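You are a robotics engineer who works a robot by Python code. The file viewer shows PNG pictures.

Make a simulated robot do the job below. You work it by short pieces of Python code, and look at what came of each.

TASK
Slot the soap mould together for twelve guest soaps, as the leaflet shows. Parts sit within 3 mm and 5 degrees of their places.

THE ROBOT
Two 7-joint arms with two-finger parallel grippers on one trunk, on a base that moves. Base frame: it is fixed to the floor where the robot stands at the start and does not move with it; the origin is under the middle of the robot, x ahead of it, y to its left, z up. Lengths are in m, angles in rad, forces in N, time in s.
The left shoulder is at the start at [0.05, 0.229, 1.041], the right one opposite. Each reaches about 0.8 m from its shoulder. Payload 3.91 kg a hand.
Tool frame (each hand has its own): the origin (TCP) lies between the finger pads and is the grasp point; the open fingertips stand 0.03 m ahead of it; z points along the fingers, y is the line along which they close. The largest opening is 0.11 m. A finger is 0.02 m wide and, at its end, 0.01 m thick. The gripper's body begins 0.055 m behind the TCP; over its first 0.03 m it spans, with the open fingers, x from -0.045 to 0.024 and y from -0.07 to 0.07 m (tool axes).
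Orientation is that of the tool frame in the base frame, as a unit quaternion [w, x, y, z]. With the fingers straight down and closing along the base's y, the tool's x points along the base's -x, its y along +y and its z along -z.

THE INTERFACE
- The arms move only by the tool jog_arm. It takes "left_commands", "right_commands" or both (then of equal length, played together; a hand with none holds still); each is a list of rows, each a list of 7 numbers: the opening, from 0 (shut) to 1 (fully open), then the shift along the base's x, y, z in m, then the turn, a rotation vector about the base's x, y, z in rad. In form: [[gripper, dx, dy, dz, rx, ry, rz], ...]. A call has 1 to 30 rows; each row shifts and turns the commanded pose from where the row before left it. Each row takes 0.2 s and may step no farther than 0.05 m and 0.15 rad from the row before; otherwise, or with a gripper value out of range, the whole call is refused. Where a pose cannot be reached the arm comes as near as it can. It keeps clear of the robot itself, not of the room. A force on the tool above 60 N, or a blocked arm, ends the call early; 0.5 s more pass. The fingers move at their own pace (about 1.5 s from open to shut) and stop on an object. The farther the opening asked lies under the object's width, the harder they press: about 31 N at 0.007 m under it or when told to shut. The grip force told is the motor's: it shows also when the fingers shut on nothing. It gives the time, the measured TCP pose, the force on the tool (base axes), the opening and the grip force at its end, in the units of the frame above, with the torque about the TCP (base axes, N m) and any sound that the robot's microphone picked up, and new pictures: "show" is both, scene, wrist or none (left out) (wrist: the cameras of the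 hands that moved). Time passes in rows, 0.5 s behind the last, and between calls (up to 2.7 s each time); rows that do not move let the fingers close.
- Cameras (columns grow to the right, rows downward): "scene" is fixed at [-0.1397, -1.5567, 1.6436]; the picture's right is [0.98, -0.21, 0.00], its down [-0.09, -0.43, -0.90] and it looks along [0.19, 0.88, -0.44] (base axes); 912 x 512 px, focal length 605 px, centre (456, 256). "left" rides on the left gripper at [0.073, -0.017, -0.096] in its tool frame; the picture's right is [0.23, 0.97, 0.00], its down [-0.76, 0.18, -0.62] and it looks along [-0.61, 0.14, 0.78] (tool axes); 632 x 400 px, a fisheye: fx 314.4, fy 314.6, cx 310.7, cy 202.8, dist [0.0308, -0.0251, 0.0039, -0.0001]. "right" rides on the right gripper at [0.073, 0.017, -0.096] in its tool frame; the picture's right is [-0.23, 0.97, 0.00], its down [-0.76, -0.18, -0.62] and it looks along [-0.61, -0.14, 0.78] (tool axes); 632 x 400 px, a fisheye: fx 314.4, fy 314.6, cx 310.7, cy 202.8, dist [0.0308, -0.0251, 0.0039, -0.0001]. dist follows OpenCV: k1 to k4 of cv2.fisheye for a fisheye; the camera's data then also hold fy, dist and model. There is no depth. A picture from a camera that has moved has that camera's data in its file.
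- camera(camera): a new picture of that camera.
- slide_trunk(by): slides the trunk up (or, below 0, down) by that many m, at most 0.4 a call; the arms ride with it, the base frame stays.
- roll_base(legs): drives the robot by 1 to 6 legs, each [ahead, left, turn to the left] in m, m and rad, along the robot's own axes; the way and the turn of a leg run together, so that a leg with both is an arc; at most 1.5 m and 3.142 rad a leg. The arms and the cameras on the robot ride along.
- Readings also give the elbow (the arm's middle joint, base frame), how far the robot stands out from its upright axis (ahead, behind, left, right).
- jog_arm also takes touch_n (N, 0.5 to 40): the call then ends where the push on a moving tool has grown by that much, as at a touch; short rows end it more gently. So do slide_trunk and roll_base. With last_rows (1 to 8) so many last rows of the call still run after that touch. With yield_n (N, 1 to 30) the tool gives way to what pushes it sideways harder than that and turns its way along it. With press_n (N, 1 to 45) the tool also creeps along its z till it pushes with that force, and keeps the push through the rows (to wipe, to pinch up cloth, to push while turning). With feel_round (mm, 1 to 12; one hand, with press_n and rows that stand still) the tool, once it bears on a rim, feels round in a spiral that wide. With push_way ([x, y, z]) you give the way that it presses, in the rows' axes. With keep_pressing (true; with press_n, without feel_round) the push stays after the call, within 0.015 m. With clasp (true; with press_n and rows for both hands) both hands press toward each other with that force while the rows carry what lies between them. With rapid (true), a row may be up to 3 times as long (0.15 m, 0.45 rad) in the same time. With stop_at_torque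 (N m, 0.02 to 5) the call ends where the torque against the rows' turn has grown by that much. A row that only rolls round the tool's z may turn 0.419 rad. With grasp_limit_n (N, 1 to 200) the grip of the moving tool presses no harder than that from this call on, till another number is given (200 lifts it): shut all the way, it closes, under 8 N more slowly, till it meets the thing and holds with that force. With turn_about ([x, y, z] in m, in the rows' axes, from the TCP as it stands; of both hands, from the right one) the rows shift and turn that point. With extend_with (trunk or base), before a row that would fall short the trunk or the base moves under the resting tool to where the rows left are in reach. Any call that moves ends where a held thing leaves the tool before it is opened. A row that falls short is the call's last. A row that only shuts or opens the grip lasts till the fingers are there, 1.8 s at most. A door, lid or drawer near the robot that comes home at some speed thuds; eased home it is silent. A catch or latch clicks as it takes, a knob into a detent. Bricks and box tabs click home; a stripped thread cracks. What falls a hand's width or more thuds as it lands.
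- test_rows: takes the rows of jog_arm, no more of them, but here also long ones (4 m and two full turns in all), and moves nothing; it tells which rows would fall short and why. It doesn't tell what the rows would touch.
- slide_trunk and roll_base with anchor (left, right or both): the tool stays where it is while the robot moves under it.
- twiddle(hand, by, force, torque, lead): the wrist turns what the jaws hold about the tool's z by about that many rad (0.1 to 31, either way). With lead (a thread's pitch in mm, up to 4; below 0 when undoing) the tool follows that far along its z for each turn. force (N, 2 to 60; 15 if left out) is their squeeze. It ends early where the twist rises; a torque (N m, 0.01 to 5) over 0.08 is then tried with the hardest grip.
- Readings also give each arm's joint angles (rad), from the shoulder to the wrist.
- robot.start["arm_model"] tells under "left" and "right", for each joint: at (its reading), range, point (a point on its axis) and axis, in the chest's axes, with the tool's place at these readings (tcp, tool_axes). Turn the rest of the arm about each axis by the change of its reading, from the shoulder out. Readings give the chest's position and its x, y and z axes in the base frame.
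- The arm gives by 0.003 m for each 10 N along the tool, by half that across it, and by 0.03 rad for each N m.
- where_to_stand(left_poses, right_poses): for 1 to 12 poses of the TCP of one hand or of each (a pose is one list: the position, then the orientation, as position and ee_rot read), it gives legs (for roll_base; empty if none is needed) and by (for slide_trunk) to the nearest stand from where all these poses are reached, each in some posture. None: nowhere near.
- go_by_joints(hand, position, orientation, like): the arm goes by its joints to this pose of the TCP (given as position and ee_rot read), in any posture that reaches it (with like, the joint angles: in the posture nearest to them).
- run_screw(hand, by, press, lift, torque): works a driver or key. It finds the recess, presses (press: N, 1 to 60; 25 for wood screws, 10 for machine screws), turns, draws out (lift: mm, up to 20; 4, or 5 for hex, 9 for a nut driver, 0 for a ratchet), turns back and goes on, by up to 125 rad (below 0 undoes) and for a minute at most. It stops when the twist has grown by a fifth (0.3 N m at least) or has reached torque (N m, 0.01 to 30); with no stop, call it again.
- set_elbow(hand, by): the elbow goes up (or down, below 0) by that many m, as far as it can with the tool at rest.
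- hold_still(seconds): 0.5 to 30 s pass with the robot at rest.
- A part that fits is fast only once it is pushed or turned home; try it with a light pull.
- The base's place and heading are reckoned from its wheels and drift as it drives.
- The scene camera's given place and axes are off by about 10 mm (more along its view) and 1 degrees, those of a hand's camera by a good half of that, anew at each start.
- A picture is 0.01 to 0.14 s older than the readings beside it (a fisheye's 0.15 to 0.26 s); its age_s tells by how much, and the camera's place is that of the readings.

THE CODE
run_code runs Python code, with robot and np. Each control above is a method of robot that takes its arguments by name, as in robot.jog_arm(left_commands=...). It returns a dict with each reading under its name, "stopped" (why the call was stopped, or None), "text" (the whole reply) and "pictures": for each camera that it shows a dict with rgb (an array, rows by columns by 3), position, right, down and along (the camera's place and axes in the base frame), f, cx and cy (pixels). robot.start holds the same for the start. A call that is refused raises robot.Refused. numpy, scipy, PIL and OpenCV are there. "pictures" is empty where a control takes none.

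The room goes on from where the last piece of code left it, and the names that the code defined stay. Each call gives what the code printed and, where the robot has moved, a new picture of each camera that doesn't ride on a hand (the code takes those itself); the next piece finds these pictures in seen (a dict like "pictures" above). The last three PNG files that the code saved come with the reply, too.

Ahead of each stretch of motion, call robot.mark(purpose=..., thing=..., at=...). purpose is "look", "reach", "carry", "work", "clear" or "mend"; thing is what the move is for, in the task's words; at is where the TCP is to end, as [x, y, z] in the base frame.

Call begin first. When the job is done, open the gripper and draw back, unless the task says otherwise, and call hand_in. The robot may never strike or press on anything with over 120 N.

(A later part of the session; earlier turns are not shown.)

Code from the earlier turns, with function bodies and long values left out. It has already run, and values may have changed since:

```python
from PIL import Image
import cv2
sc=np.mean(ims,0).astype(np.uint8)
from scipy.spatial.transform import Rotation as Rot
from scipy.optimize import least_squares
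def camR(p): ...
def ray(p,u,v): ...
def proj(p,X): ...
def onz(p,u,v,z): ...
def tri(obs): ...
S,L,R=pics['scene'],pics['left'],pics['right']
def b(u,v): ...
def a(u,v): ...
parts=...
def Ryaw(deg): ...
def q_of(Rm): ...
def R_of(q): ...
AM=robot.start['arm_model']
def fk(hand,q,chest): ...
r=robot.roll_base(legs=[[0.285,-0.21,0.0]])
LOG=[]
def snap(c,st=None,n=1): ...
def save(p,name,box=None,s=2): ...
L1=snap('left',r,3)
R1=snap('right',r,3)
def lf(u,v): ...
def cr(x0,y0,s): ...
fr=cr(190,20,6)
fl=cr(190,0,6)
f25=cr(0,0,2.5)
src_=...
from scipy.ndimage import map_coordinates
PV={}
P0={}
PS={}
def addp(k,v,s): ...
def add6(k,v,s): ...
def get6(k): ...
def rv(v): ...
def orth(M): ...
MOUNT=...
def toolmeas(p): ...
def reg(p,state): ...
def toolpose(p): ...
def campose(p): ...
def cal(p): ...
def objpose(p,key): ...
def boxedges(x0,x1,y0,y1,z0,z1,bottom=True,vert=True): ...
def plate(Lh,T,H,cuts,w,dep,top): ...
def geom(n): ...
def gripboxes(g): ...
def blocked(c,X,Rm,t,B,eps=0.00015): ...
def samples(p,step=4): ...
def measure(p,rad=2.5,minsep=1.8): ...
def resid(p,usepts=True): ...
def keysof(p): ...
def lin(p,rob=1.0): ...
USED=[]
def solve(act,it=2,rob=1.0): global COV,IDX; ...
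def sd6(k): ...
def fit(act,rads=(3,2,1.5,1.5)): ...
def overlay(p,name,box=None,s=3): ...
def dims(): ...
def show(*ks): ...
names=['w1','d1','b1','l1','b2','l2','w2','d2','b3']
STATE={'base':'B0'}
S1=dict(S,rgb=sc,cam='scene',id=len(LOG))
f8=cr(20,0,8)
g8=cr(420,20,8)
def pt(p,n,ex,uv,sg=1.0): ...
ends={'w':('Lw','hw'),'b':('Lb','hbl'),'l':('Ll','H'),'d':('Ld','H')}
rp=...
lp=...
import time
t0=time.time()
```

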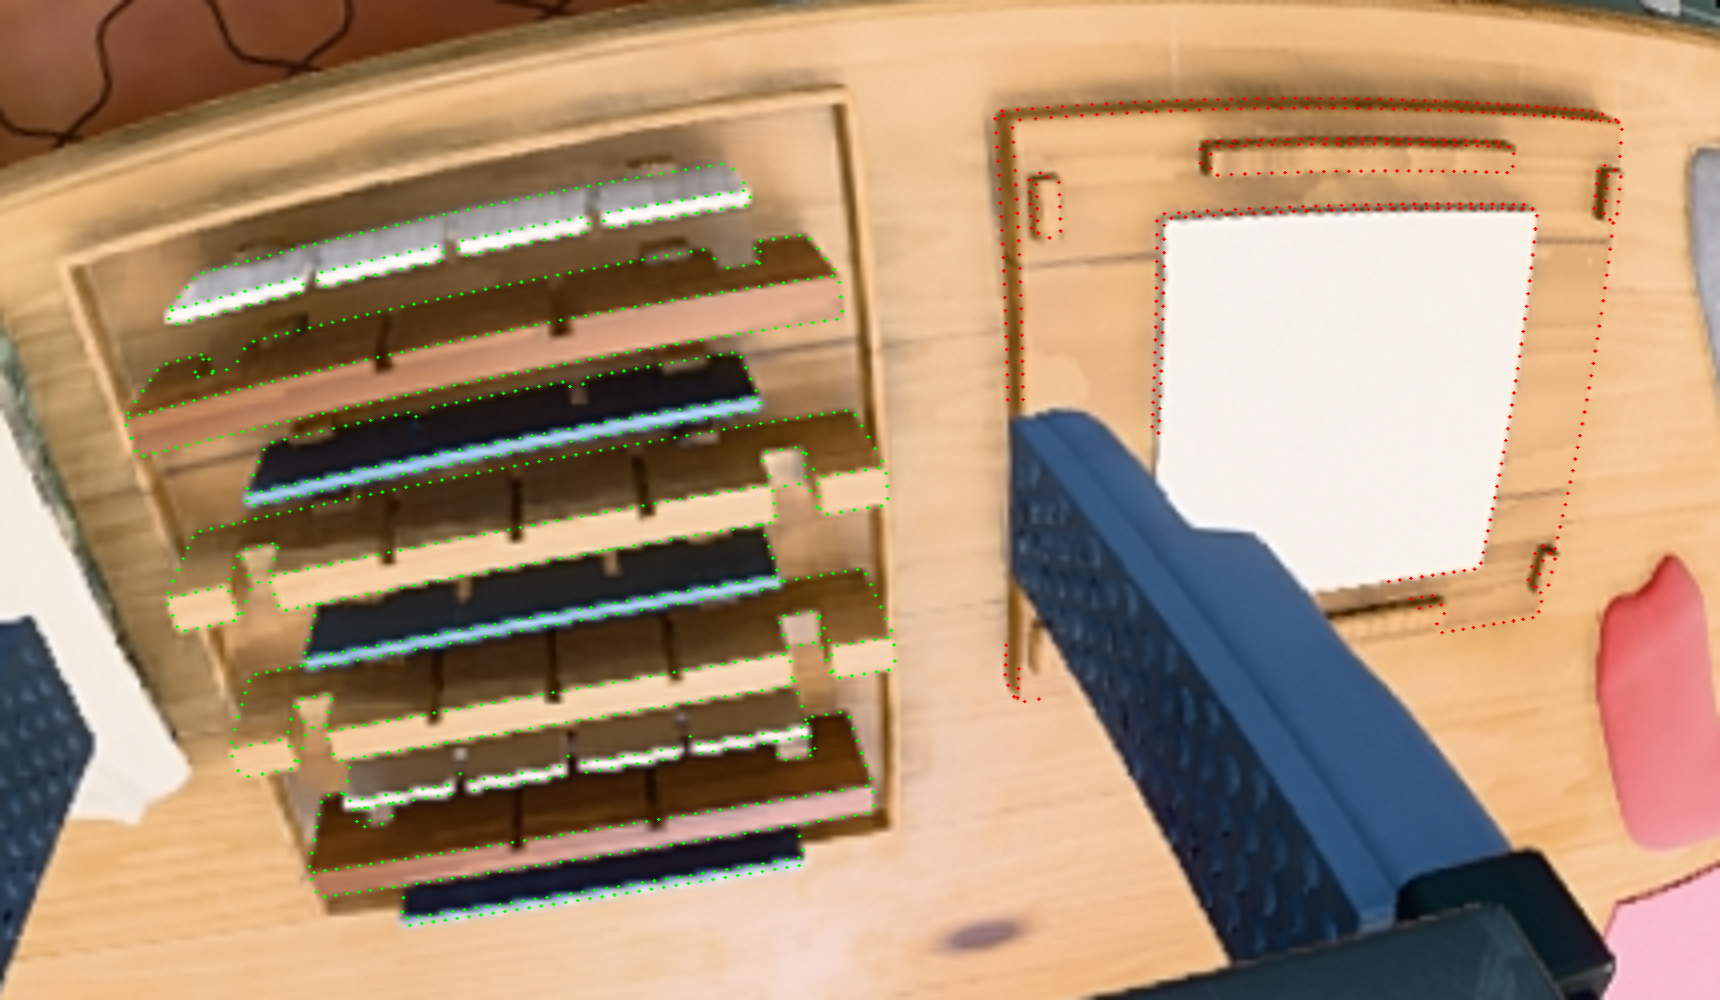

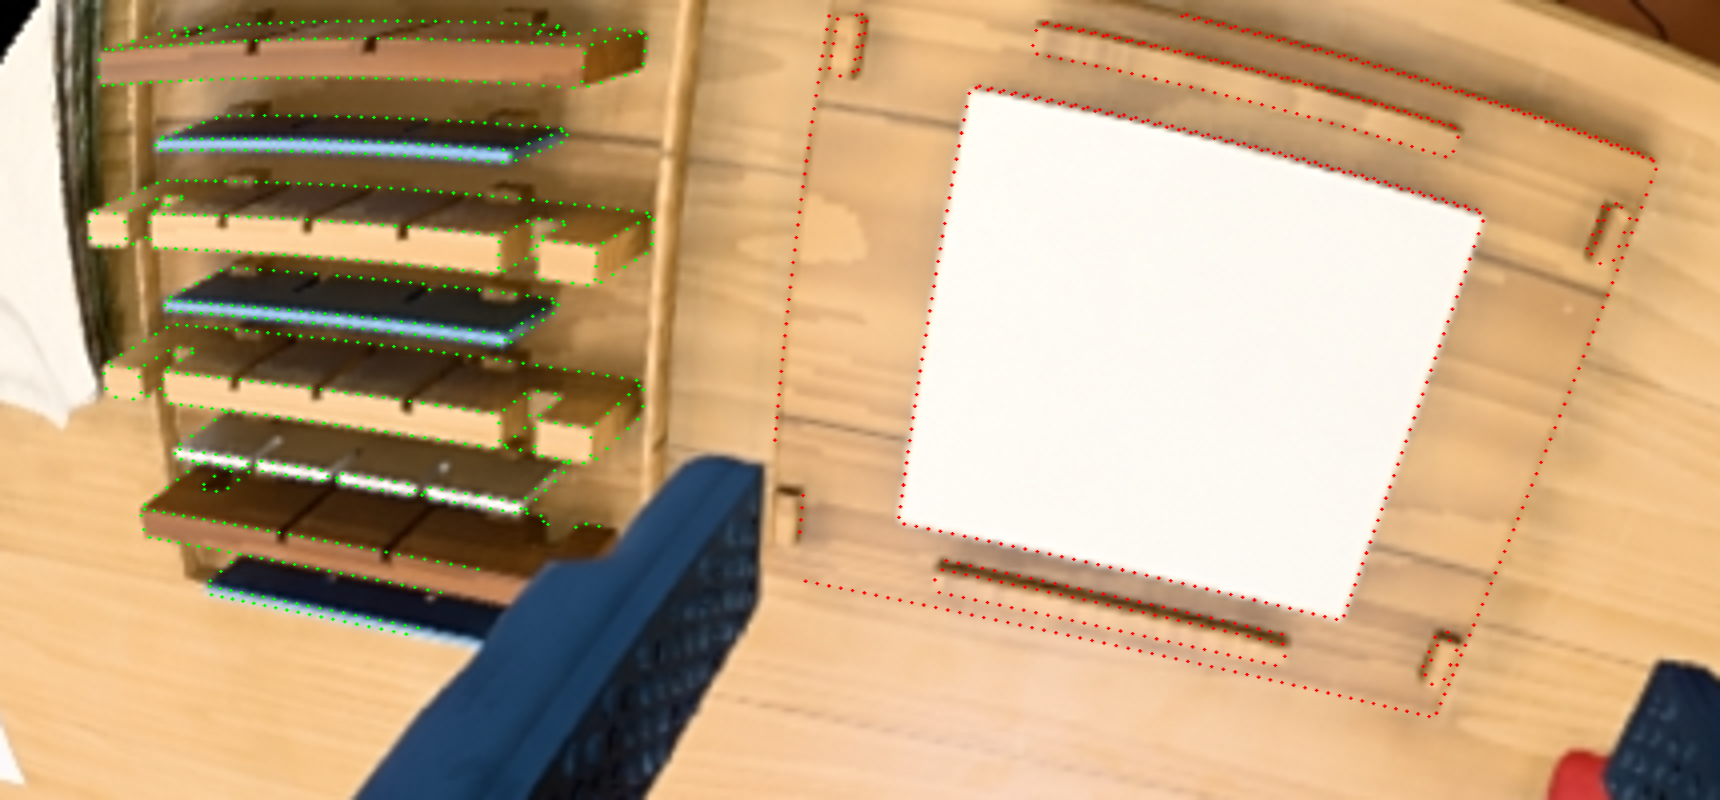

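```python
def intool(p,u,v,ax,val):
    Rt,t=toolpose(p);o,d=ray(cal(p),u,v);o=(o-t)@Rt;d=d@Rt;return o+d*(val-o[ax])/d[ax]
for uv in [(1084,288),(1130,285),(1192,353),(1238,360),(1320,460),(1392,560)]: print(intool(R1,*f25(*uv),0,0.01))
print(intool(R1,*f25(1084,388),1,0.055),intool(R1,*f25(1084,288),1,0.055),intool(R1,*f25(470,413),1,-0.055),intool(R1,*f25(510,492),1,-0.055))
from scipy.interpolate import CubicSpline
def path(p0,R0_,p1,turn,g,via=(),n=None,rspan=(0,1),vmax=0.045,wmax=0.145,rnd=0.04,ease=3):
    # polyline with rounded corners; turn is a rotation vector (may pass pi)
    W=[np.array(x,float) for x in [p0,*via,p1]];pts=[W[0]]
    for i in range(1,len(W)-1):
        a_,b_=W[i-1]-W[i],W[i+1]-W[i];ra=min(rnd,np.linalg.norm(a_)/2);rb=min(rnd,np.linalg.norm(b_)/2)
        A=W[i]+a_/np.linalg.norm(a_)*ra;B=W[i]+b_/np.linalg.norm(b_)*rb
        pts+=[(1-t)**2*A+2*t*(1-t)*W[i]+t*t*B for t in np.linspace(0,1,12)]
    pts=np.array(pts+[W[-1]]);s=np.r_[0,np.cumsum(np.linalg.norm(np.diff(pts,axis=0),axis=1)+1e-9)]
    u=np.linspace(0,1,600);Pp=np.stack([np.interp(u*s[-1],s,pts[:,i]) for i in range(3)],1)
    fr_=np.clip((u-rspan[0])/(rspan[1]-rspan[0]),0,1);turn=np.array(turn,float)
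    cost=np.r_[0,np.cumsum(np.maximum(np.linalg.norm(np.diff(Pp,axis=0),axis=1)/vmax,np.diff(fr_)*np.linalg.norm(turn)/wmax)+1e-9)]
    def prof(n): i=np.arange(n);return np.minimum(1,np.minimum(i+1,n-i)/ease)
    m=1
    while prof(m).sum()<cost[-1]: m+=1
    m=max(m,n or 0);c=np.r_[0,np.cumsum(prof(m))];c=c/c[-1]*cost[-1]
    Q=np.stack([np.interp(c,cost,Pp[:,i]) for i in range(3)],1);F=np.interp(c,cost,fr_)
    return [[float(g),*map(float,Q[i+1]-Q[i]),*map(float,turn*(F[i+1]-F[i]))] for i in range(m)]
def turn_to(Ra,Rb,hint=None):
    v=Rot.from_matrix(Rb@Ra.T).as_rotvec()
    if hint is not None and v[2]*hint<0 and np.linalg.norm(v)>1: v=v-2*np.pi*v/np.linalg.norm(v)
    return v
dep=np.radians(14)
zt_=np.array([0,-np.cos(dep),-np.sin(dep)]);xt_=np.array([0,-np.sin(dep),np.cos(dep)])
RLo=np.c_[xt_,np.cross(zt_,xt_),zt_];print(RLo)
Rl,tl=toolpose(L1);Rr,tr=toolpose(R1)
pLo=np.array([0.692,0.015,0.975])
rl=path(tl,Rl,pLo,turn_to(Rl,RLo),1.0)
rr=path(tr,Rr,[0.759,-0.551,0.985],turn_to(Rr,Ryaw(-91)),1.0,n=len(rl))
print(len(rl),len(rr))
print(robot.test_rows(left_commands=rl,right_commands=rr)['text'])
```

```text
[0.01   0.0576 0.0333]
[0.01   0.0659 0.0319]
[0.01   0.066  0.0067]
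[0.01   0.072  0.0029]
[ 0.01    0.0714 -0.0221]
[ 0.01    0.0708 -0.0403]
[-0.006   0.055   0.0263] [0.0139 0.055  0.0255] [ 0.0118 -0.055   0.0293] [-0.0071 -0.055   0.0293]
[[ 0.     -1.      0.    ]
 [-0.2419 -0.     -0.9703]
 [ 0.9703  0.     -0.2419]]
16 16
every row is in reach
at 2 s; pictures: scene
```

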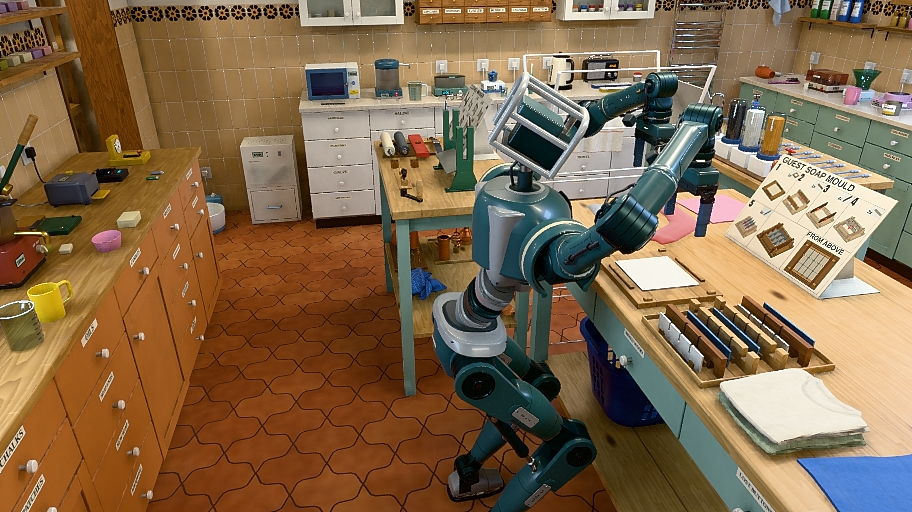

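```python
def longrows(p0,seq):
    rows=[];p=np.array(p0)
    for q,dy in seq:
        rows.append([0.24,*map(float,np.array(q)-p),0,0,float(np.radians(dy))]);p=np.array(q)
    return rows
seq=[([.692,-.55,.97],-91),([.692,-.55,.90],0),([.692,-.55,.98],0),([.66,-.39,.98],-90),([.617,-.225,.96],-90),([.617,-.225,.91],0),([.617,-.225,.98],0),([.759,-.55,.98],0),([.759,-.55,.9],0),([.759,-.55,.98],0),([.795,-.228,.98],0),([.795,-.228,.91],0),([.795,-.228,.98],0),([.86,-.55,.98],0),([.86,-.55,.9],0),([.86,-.55,.99],0),([.707,-.133,.99],90),([.707,-.133,.91],0)]
print(robot.test_rows(right_commands=longrows(tr,seq))['text'])
```

```text
right hand would fall short: row 5, 6, 7, 8, 11, 12, 13, 14, 17, 18 (row 5: the arm would meet the other arm; short by 0.107 m and 0.977 rad; another posture of the arm reaches the last pose; with extend_with the robot looks for a place from which the rows are in reach)
at 2 s; pictures: scene
```

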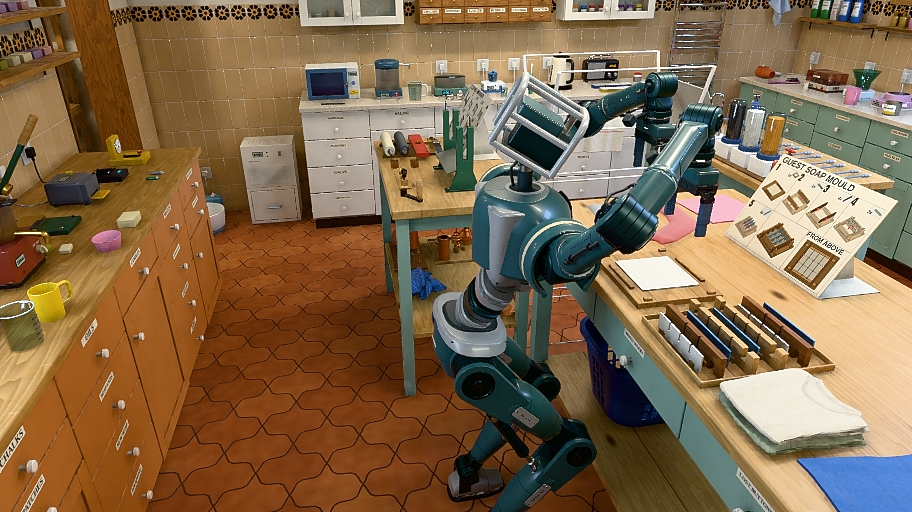

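```python
rr=longrows(tr,seq)
rl=[[1.0,*map(float,pLo-tl),*map(float,turn_to(Rl,RLo))]]+[[1.0,0,0,0,0,0,0]]*(len(rr)-1)
print(robot.test_rows(right_commands=rr,left_commands=rl)['text'])
```

```text
right hand would fall short: row 5, 6, 7, 8, 11, 12, 13, 14, 17, 18 (row 5: joint 1, 2 at its end (1 is at the shoulder); short by 0.072 m and 0.646 rad; another posture of the arm reaches the last pose; with extend_with the robot looks for a place from which the rows are in reach)
at 2 s; pictures: scene
```

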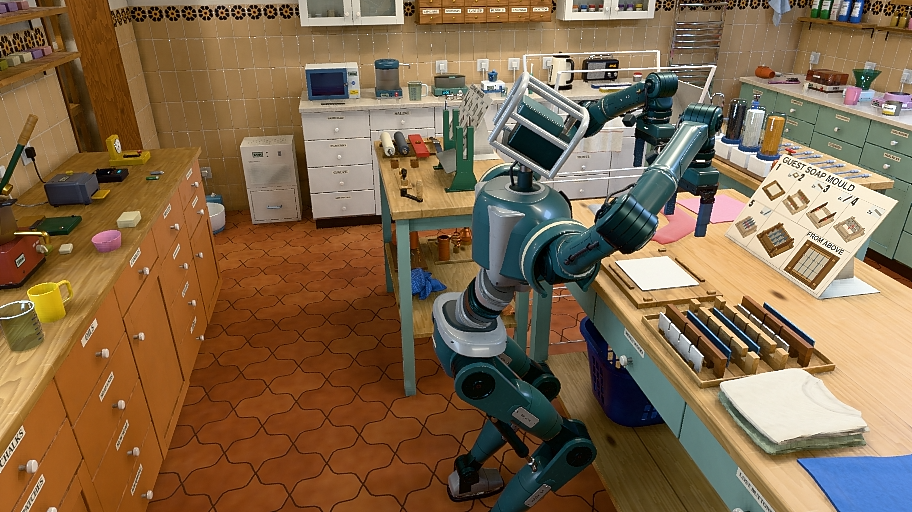

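```python
CH=np.array([0.289,-0.210,1.041])
def ik(hand,p,Rm,q0,ez=None,chest=CH):
    rg=np.array(AM[hand]['range'])
    def f(q):
        t,Rr_,pts=fk(hand,q,chest)
        return np.r_[(t-p)*10,Rot.from_matrix(orth(Rr_)@Rm.T).as_rotvec()*3,0.003*(q-q0),0 if ez is None else 0.3*(pts[3][2]-ez)]
    s=least_squares(f,np.clip(q0,rg[:,0]+.01,rg[:,1]-.01),bounds=(rg[:,0],rg[:,1]))
    return s.x,np.linalg.norm(s.fun[:6]),fk(hand,s.x,chest)[2][3]
q=np.array([2.2,0.8,-1.3,1.8,-0.7,1.6,-1.0])
for sg in (1,-1):
  print(ik('right',np.array([.692,-.55,1.0]),Ryaw(-91),q*np.array([1,1,sg,1,1,1,1]),1.22))
print(ik('right',np.array([.692,-.55,1.0]),Ryaw(-91),np.array([2.2,0.8,-1.3,1.8,2.2,-1.6,1.0]),1.22))
q=ik('right',np.array([.692,-.55,1.0]),Ryaw(-91),q,1.22)[0];q1st=q.copy()
for p_,y in [([.59,-.55,.9],-91),([.59,-.55,.99],-91),([.86,-.55,.99],-91),([.7,-.4,.98],-181),([.617,-.225,.96],-271),([.617,-.225,.91],-271),([.795,-.228,.98],-271),([.707,-.133,.99],-181),([.707,-.32,.91],-181)]:
    q,e,el=ik('right',np.array(p_),Ryaw(y),q,1.20);print(p_,y,q,round(e,4),el)
qs=np.array(r['right_joint angles'])
for t in np.linspace(0,1,9):
    tt,RR,pts=fk('right',qs+(q1st-qs)*t,CH);print(tt,RR[:,2],pts[3])
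```

```text
(array([ 2.7276,  0.9862, -2.5656,  1.8511, -1.0376,  1.5063, -1.0057]), np.float64(0.00019188173621346235), array([ 0.4267, -0.6915,  1.1992]))
(array([ 2.577 , -0.4014,  2.3412,  1.8511,  0.7131,  1.2182, -2.4668]), np.float64(0.0004937029864287069), array([ 0.5064, -0.331 ,  1.2793]))
(array([ 2.7278,  0.9864, -2.5656,  1.8512,  2.1041, -1.5064,  2.1358]), np.float64(0.00019185176301630077), array([ 0.4267, -0.6915,  1.1992]))
[0.59, -0.55, 0.9] -91 [ 2.7367  1.5127 -2.5656  2.3256 -1.4146  1.6581 -0.7641] 0.0029 [ 0.3657 -0.7478  1.061 ]
[0.59, -0.55, 0.99] -91 [ 2.9671  1.3678 -2.536   2.2181 -1.146   1.7769 -0.7821] 0.0018 [ 0.3679 -0.7403  1.1107]
[0.86, -0.55, 0.99] -91 [ 2.2472  0.5321 -2.5242  1.0309 -0.7962  1.4601 -1.3843] 0.0 [ 0.562  -0.5863  1.1992]
[0.7, -0.4, 0.98] -181 [ 2.3443  0.7461 -2.1132  1.9091 -1.0463  1.4347  0.9899] 0.0 [ 0.5173 -0.6368  1.2008]
[0.617, -0.225, 0.96] -271 [ 2.3661  0.2608 -1.9864  1.983  -0.8836  1.1798  3.002 ] 0.0009 [ 0.5577 -0.5013  1.2526]
[0.617, -0.225, 0.91] -271 [ 2.3706  0.1763 -2.1315  2.0301 -0.905   0.9887  3.002 ] 0.0009 [ 0.5613 -0.4767  1.2546]
[0.795, -0.228, 0.98] -271 [ 2.1395  0.1214 -2.0483  1.2455 -0.9047  1.429   2.5235] 0.0 [ 0.605  -0.4589  1.2002]
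[0.707, -0.133, 0.99] -181 [ 2.125  -0.0148 -1.8168  1.3664 -0.9742  1.4672  1.2966] 0.0 [ 0.6048 -0.415   1.1999]
[0.707, -0.32, 0.91] -181 [ 2.208   0.4872 -2.1536  1.8841 -1.0848  1.2007  1.155 ] 0.0 [ 0.5719 -0.5694  1.1998]
[ 0.5642 -0.5228  1.1749] [-0.0014  0.0009 -1.    ] [ 0.346  -0.6825  1.2337]
[ 0.5588 -0.5857  1.1494] [ 0.0693  0.1801 -0.9812] [ 0.3025 -0.712   1.1847]
[ 0.566  -0.6191  1.1055] [ 0.1124  0.36   -0.9261] [ 0.2909 -0.7336  1.127 ]
[ 0.5908 -0.6168  1.0594] [ 0.1029  0.5007 -0.8595] [ 0.31   -0.7461  1.0777]
[ 0.6244 -0.5852  1.0247] [ 0.0438  0.5689 -0.8213] [ 0.3506 -0.7492  1.051 ]
[ 0.6542 -0.542   1.0038] [-0.03    0.5447 -0.8381] [ 0.3972 -0.7438  1.0545]
[ 0.6747 -0.5098  0.9919] [-0.0724  0.4266 -0.9015] [ 0.4336 -0.7313  1.087 ]
[ 0.6876 -0.509   0.9881] [-0.0577  0.2328 -0.9708] [ 0.446  -0.7133  1.1398]
[ 0.692 -0.55   1.   ] [-0. -0. -1.] [ 0.4267 -0.6915  1.1992]
at 2 s; pictures: none, as the robot has not moved
```

```python
from scipy.optimize import minimize
def margin(hand,p,Rm,q0,chest):
    rg=np.array(AM[hand]['range'])
    q0=ik(hand,p,Rm,q0,None,chest)[0]
    def eq(x):
        t,Rr_,pts=fk(hand,x[:7],chest);return np.r_[(t-p)*3,Rot.from_matrix(orth(Rr_)@Rm.T).as_rotvec()]
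    s=minimize(lambda x:-x[7],np.r_[q0,0],constraints=[dict(type='eq',fun=eq),dict(type='ineq',fun=lambda x:np.r_[x[:7]-rg[:,0],rg[:,1]-x[:7]]-x[7])],method='SLSQP')
    return s.x[7],s.x[:7],fk(hand,s.x[:7],chest)[2][3]
for dz in (0,-0.05,-0.1):
    print(dz)
    for p_,y in [([.59,-.55,.893],-91),([.59,-.55,.99],-91),([.69,-.55,.9],-91),([.86,-.55,.893],-91),([.86,-.55,.99],-91),([.617,-.225,.98],-271),([.617,-.225,.91],-271),([.707,-.133,.99],-181),([.707,-.32,.91],-181)]:
        q0=q1st.copy();q0[6]=-1-np.radians(y+91)
        m,q,el=margin('right',np.array(p_),Ryaw(y),q0,CH+[0,0,dz]);print(' ',p_,y,round(m,2),np.round(q,2),el)
```

```text
0
  [0.59, -0.55, 0.893] -91 0.18 [ 2.54  1.53 -2.38  2.33 -1.44  1.66 -0.76] [ 0.3656 -0.7482  1.0541]
  [0.59, -0.55, 0.99] -91 0.18 [ 2.79  1.41 -2.33  2.22 -1.17  1.83 -0.76] [ 0.3744 -0.7425  1.0968]
  [0.69, -0.55, 0.9] -91 0.48 [ 2.15  1.23 -2.09  1.97 -1.39  1.53 -0.87] [ 0.4455 -0.725   1.0987]
  [0.86, -0.55, 0.893] -91 0.54 [ 1.89  0.73 -2.02  1.15 -1.26  1.46 -1.21] [ 0.572  -0.6327  1.1092]
  [0.86, -0.55, 0.99] -91 0.41 [ 2.11  0.64 -2.15  1.03 -1.09  1.6  -1.29] [ 0.5661 -0.6119  1.1635]
  [0.617, -0.225, 0.98] -271 0.3 [ 2.67  0.11 -2.24  1.96 -0.52  1.02  2.7 ] [ 0.4912 -0.4588  1.311 ]
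  [0.617, -0.225, 0.91] -271 0.25 [ 2.57  0.02 -2.32  2.03 -0.59  0.81  2.76] [ 0.5171 -0.4306  1.2953]
  [0.707, -0.133, 0.99] -181 0.41 [ 1.98  0.01 -1.63  1.37 -1.16  1.6   1.37] [ 0.6238 -0.4214  1.1638]
  [0.707, -0.32, 0.91] -181 0.63 [ 2.03  0.56 -1.94  1.88 -1.23  1.36  1.23] [ 0.5854 -0.5892  1.156 ]
-0.05
  [0.59, -0.55, 0.893] -91 0.23 [ 2.66  1.48 -2.34  2.29 -1.3   1.76 -0.76] [ 0.3706 -0.7464  1.0219]
  [0.59, -0.55, 0.99] -91 0.11 [ 2.85  1.32 -2.28  2.12 -1.05  1.89 -0.77] [ 0.3775 -0.7354  1.0754]
  [0.69, -0.55, 0.9] -91 0.4 [ 2.34  1.18 -2.16  1.93 -1.28  1.6  -0.89] [ 0.4422 -0.7198  1.0747]
  [0.86, -0.55, 0.893] -91 0.48 [ 2.01  0.7  -2.09  1.1  -1.17  1.53 -1.24] [ 0.5686 -0.6244  1.0878]
  [0.86, -0.55, 0.99] -91 0.33 [ 2.19  0.57 -2.23  0.91 -0.99  1.67 -1.35] [ 0.5652 -0.5925  1.1385]
  [0.617, -0.225, 0.98] -271 0.29 [ 2.68  0.18 -2.14  1.87 -0.52  1.2   2.72] [ 0.4854 -0.4791  1.262 ]
  [0.617, -0.225, 0.91] -271 0.3 [ 2.65  0.08 -2.27  1.98 -0.52  0.96  2.7 ] [ 0.4958 -0.4496  1.2589]
  [0.707, -0.133, 0.99] -181 0.38 [ 2.13 -0.02 -1.69  1.27 -1.    1.62  1.29] [ 0.6025 -0.4136  1.1534]
  [0.707, -0.32, 0.91] -181 0.6 [ 2.18  0.55 -1.96  1.84 -1.09  1.4   1.17] [ 0.5691 -0.584   1.141 ]
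-0.1
  [0.59, -0.55, 0.893] -91 0.18 [ 2.79  1.4  -2.33  2.21 -1.16  1.83 -0.76] [ 0.3746 -0.7422  0.9984]
  [0.59, -0.55, 0.99] -91 0.05 [ 2.92  1.22 -2.26  2.   -0.95  1.96 -0.8 ] [ 0.3785 -0.7246  1.0565]
  [0.69, -0.55, 0.9] -91 0.34 [ 2.5   1.12 -2.23  1.86 -1.17  1.67 -0.92] [ 0.4386 -0.7109  1.0532]
  [0.86, -0.55, 0.893] -91 0.41 [ 2.11  0.64 -2.16  1.03 -1.08  1.6  -1.29] [ 0.566  -0.6109  1.065 ]
  [0.86, -0.55, 0.99] -91 0.24 [ 2.25  0.46 -2.33  0.73 -0.89  1.77 -1.45] [ 0.5682 -0.5649  1.1085]
  [0.617, -0.225, 0.98] -271 0.28 [ 2.69  0.22 -2.06  1.76 -0.51  1.37  2.72] [ 0.4819 -0.4902  1.2119]
  [0.617, -0.225, 0.91] -271 0.29 [ 2.68  0.16 -2.18  1.91 -0.52  1.13  2.71] [ 0.4874 -0.4721  1.2118]
  [0.707, -0.133, 0.99] -181 0.34 [ 2.28 -0.06 -1.77  1.14 -0.84  1.67  1.18] [ 0.5762 -0.4004  1.1377]
  [0.707, -0.32, 0.91] -181 0.56 [ 2.32  0.51 -2.01  1.77 -0.94  1.45  1.09] [ 0.5491 -0.5746  1.1251]
at 2 s; pictures: none, as the robot has not moved
```

```python
robot.mark(purpose='clear',thing='soap mould base (left hand out of the way, facing it)',at=pLo.tolist())
rl=path(tl,Rl,pLo,turn_to(Rl,RLo),1.0)
st=robot.jog_arm(left_commands=rl)
print(st['text'])
if not st['stopped']:
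    tgt=np.array([.692,-.55,1.03])
    m,qq,el=margin('right',tgt,Ryaw(-91),q1st,CH);print(m,qq,el)
    robot.mark(purpose='reach',thing='first light wall of the soap mould',at=[.692,-.55,.897])
    st=robot.go_by_joints(hand='right',position=tgt.tolist(),orientation=[float(x) for x in q_of(Ryaw(-91))],like=qq.tolist())
    print(st['text'])
    L2=snap('left',st,3);R2=snap('right',st,3)
    reg(L2,STATE);reg(R2,STATE);L2['mate']=R2
    overlay(L2,'a.png',s=2.5);overlay(R2,'b.png',s=2.5)
```

```text
clock: 6.6
left_position: [0.6902, 0.0147, 0.9752]
left_ee_rot: [-0.435, -0.556, 0.559, -0.435]
left_wrist_force: [-0.1, -0.1, -0.7]
left_torque: [0.01, 0.0, 0.01]
left_finger_gap: 0.1101
left_grasp_force: 0.2
left_joint angles: [1.37, 1.375, -1.407, 1.864, -0.312, 1.1, -1.47]
left_elbow: [0.4159, 0.321, 1.0306]
right_position: [0.5651, -0.5211, 1.1756]
right_ee_rot: [0.001, -0.001, 1.0, 0.0]
right_wrist_force: [0.3, 0.0, -0.5]
right_torque: [0.0, 0.02, -0.04]
right_finger_gap: 0.1098
right_grasp_force: 0.1
right_joint angles: [0.042, 2.197, 0.712, 1.829, -0.689, 1.972, -2.461]
right_elbow: [0.3432, -0.6823, 1.235]
left joints allow a turn about the tool's z of: [1.571, -4.538]
trunk travel left (down, up): [-0.261, 0.242]
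robot x, y, heading: [0.288, -0.2113, 0.007]
stands out: [0.473, 0.295, 0.59, 0.547]
chest position: [0.2894, -0.2086, 1.0421]
chest axes: [[1.0, 0.0035, 0.0], [-0.0035, 1.0, 0.0], [0.0, 0.0, 1.0]]
0.30575249555722434 [ 2.5742  1.0662 -2.2599  1.7981 -1.1013  1.7014 -0.952 ] [ 0.4375 -0.7029  1.172 ]
clock: 12.0
left_position: [0.6903, 0.0148, 0.9753]
left_ee_rot: [-0.435, -0.556, 0.559, -0.435]
left_wrist_force: [0.0, -0.1, 0.2]
left_torque: [-0.03, -0.02, 0.05]
left_finger_gap: 0.1101
left_grasp_force: 0.0
left_joint angles: [1.368, 1.375, -1.408, 1.864, -0.312, 1.098, -1.473]
left_elbow: [0.4151, 0.3214, 1.0283]
right_position: [0.692, -0.5507, 1.032]
right_ee_rot: [-0.002, 0.712, 0.702, 0.002]
right_wrist_force: [-0.1, -0.7, 0.3]
right_torque: [0.02, -0.04, 0.0]
right_finger_gap: 0.1098
right_grasp_force: 0.1
right_joint angles: [2.543, 1.089, -2.215, 1.799, -1.119, 1.721, -0.948]
right_elbow: [0.4401, -0.7019, 1.164]
trunk travel left (down, up): [-0.261, 0.242]
robot x, y, heading: [0.288, -0.2113, 0.007]
stands out: [0.473, 0.295, 0.59, 0.567]
chest position: [0.2882, -0.208, 1.0419]
chest axes: [[1.0, 0.0035, 0.0], [-0.0035, 1.0, 0.0], [0.0, 0.0, 1.0]]
at 12 s; pictures: scene, a.png, b.png
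```

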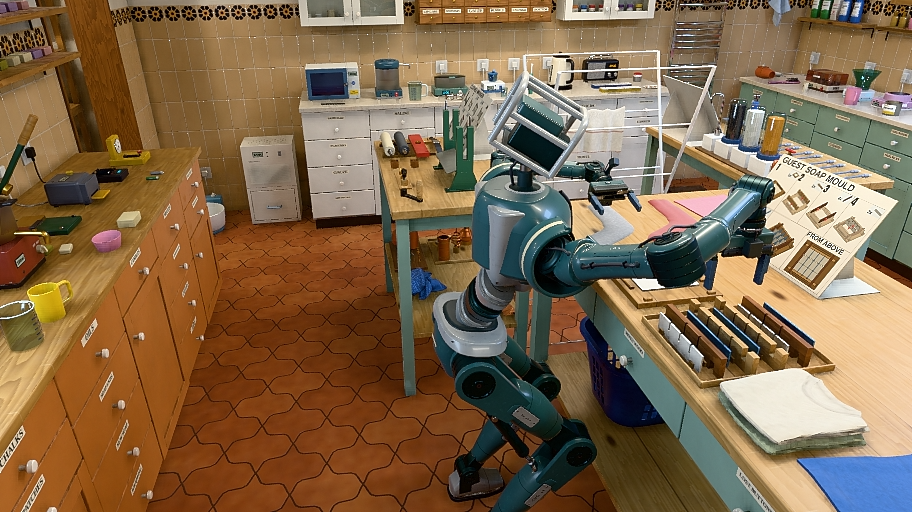

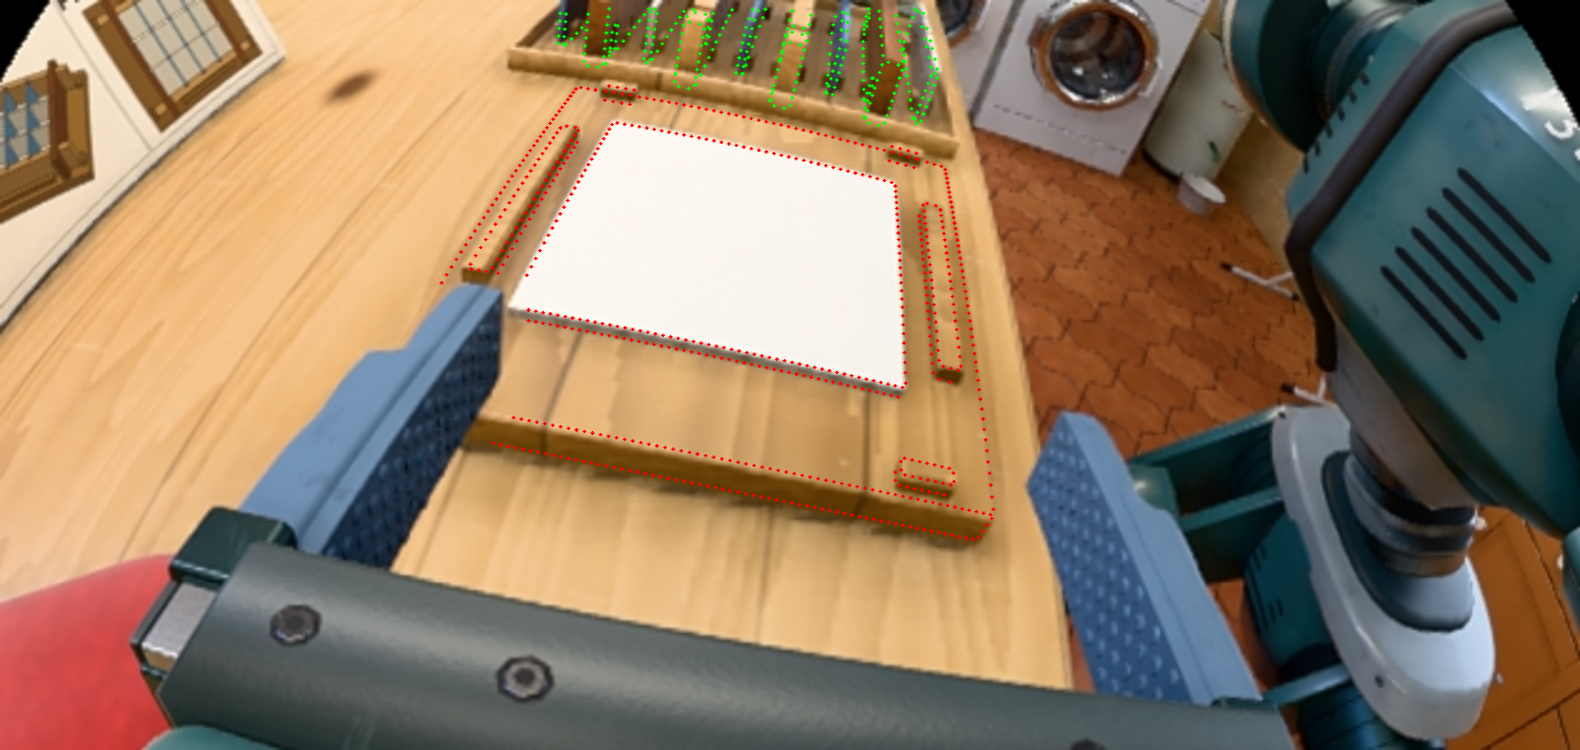

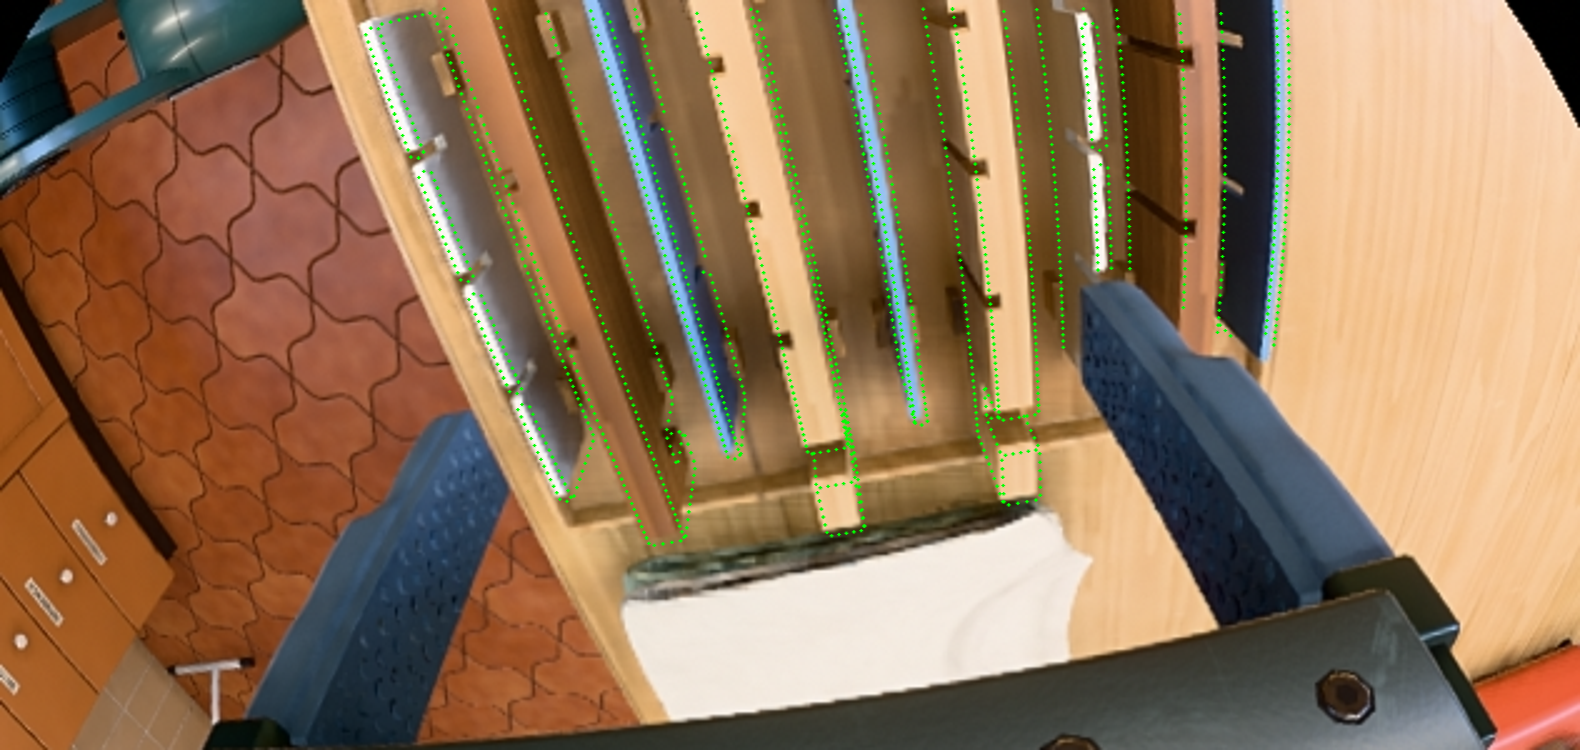

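```python
addp('gw',.005,.001);addp('gd',.005,.001)
_geom0=geom
def geom(n):
    E,B=_geom0(n);V=PV
    if n!='base' and n[0] in 'ld':
        X=[];T=V['T']/2;H_=V['H'];w=V['gw']/2;d=V['gd']
        for c in ([-V['py'],0,V['py']] if n[0]=='l' else [-V['px'],V['px']]):
            for s in (-w,w): X+=[[(c+s,T,H_),(c+s,T-d,H_)],[(c+s,T,0),(c+s,T,H_)]]
            X.append([(c-w,T-d,H_),(c+w,T-d,H_)])
        E=np.vstack([E,X])
    return E,B
def dims(): print({k:round(float(PV[k])*1000,1) for k in PV if isinstance(k,str)})
L2['ignore']=names
fit([L2,R2],(5,4,3,2))
for p in (L1,R1,S1): p['pts']=[]
fit([L1,R1,S1,L2,R2],(2,1.5,1.5,1.5));dims();show('mleft','mright','B0',*['T'+n for n in names],*['im%d'%p['id'] for p in (L1,R1,L2,R2)])
overlay(L2,'a.png',(160,0,420,230),5);overlay(R2,'b.png',(130,0,530,230),4);save(R2,'c.png',(130,0,530,230),4)
```

```text
fit [(3, 460, np.float64(0.41)), (4, 1096, np.float64(0.21))]
fit [(0, 880, np.float64(0.21)), (1, 1142, np.float64(0.21)), (2, 457, np.float64(0.21)), (3, 453, np.float64(0.33)), (4, 1111, np.float64(0.21))]
{'ax': 81.4, 'ay': 86.1, 'hl': 6.0, 'bx': 118.4, 'by': 138.9, 'hb': 16.6, 'rx': 96.3, 'rw': 11.1, 'ry': 68.3, 'hr': 7.1, 'sx0': 78.8, 'sx1': 99.1, 'sy': 126.0, 'sw': 7.9, 'hs': 6.5, 'Ll': 124.1, 'T': 14.0, 'H': 48.9, 'nl': 93.0, 'nw': 15.1, 'nd': 24.7, 'Ld': 114.0, 'ndk': 88.3, 'nw2': 15.4, 'nd2': 24.9, 'Lw': 90.4, 'tw': 4.4, 'hw': 42.7, 'py': 43.9, 'slw': 4.5, 'Lb': 85.7, 'tb': 4.2, 'hbl': 42.9, 'px': 27.7, 'zt': 845.9, 'gw': 4.8, 'gd': 4.9}
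mleft [ 3.3   1.88 -4.25] [-0.22 -0.98 -0.58] +- [1.13 1.08 1.83] [0.11 0.11 0.13]
mright [-3.52  1.04  7.19] [-0.27  0.54 -0.32] +- [0.76 0.63 1.64] [0.1  0.11 0.13]
B0 [ 705.93 -224.41  860.51] [ 0.    0.   -0.88] +- [0.78 0.96 1.13] [0.   0.   0.13]
Tw1 [ 591.31 -545.39    0.  ] [-0.22  0.   89.12] +- [0.62 0.61 0.  ] [0.19 0.   0.14]
Td1 [ 624.84 -546.2     0.  ] [ 0.    0.   89.14] +- [0.58 0.61 0.  ] [0.   0.   0.13]
Tb1 [ 658.67 -546.81    0.  ] [-0.07  0.   89.14] +- [0.59 0.65 0.  ] [0.17 0.   0.14]
Tl1 [ 692.36 -546.98    0.  ] [ 0.    0.   89.12] +- [0.57 0.63 0.  ] [0.   0.   0.13]
Tb2 [ 726.26 -547.88    0.  ] [-0.15  0.   89.14] +- [0.63 0.73 0.  ] [0.3  0.   0.14]
Tl2 [ 759.88 -548.      0.  ] [ 0.    0.   89.13] +- [0.61 0.7  0.  ] [0.   0.   0.14]
Tw2 [ 793.68 -548.46    0.  ] [ 0.15  0.   89.13] +- [0.75 0.77 0.  ] [0.51 0.   0.17]
Td2 [ 827.48 -549.25    0.  ] [ 0.    0.   89.03] +- [0.7  0.79 0.  ] [0.   0.   0.15]
Tb3 [ 861.36 -549.68    0.  ] [-0.23  0.   89.34] +- [0.99 0.96 0.  ] [0.84 0.   0.19]
im0 [-0.44  0.44  0.65] [ 0.02  0.09 -0.05] +- [0.56 0.57 0.54] [0.1  0.09 0.09]
im1 [ 0.01  0.02 -0.2 ] [-0.01 -0.05  0.04] +- [0.58 0.59 0.49] [0.09 0.1  0.08]
im3 [ 0.4  -0.45 -0.49] [0.12 0.01 0.1 ] +- [0.57 0.56 0.54] [0.09 0.1  0.09]
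im4 [ 0.   -0.07  0.03] [ 0.03 -0.01 -0.01] +- [0.59 0.58 0.48] [0.1  0.09 0.08]
at 12 s; pictures: a.png, b.png, c.png
```

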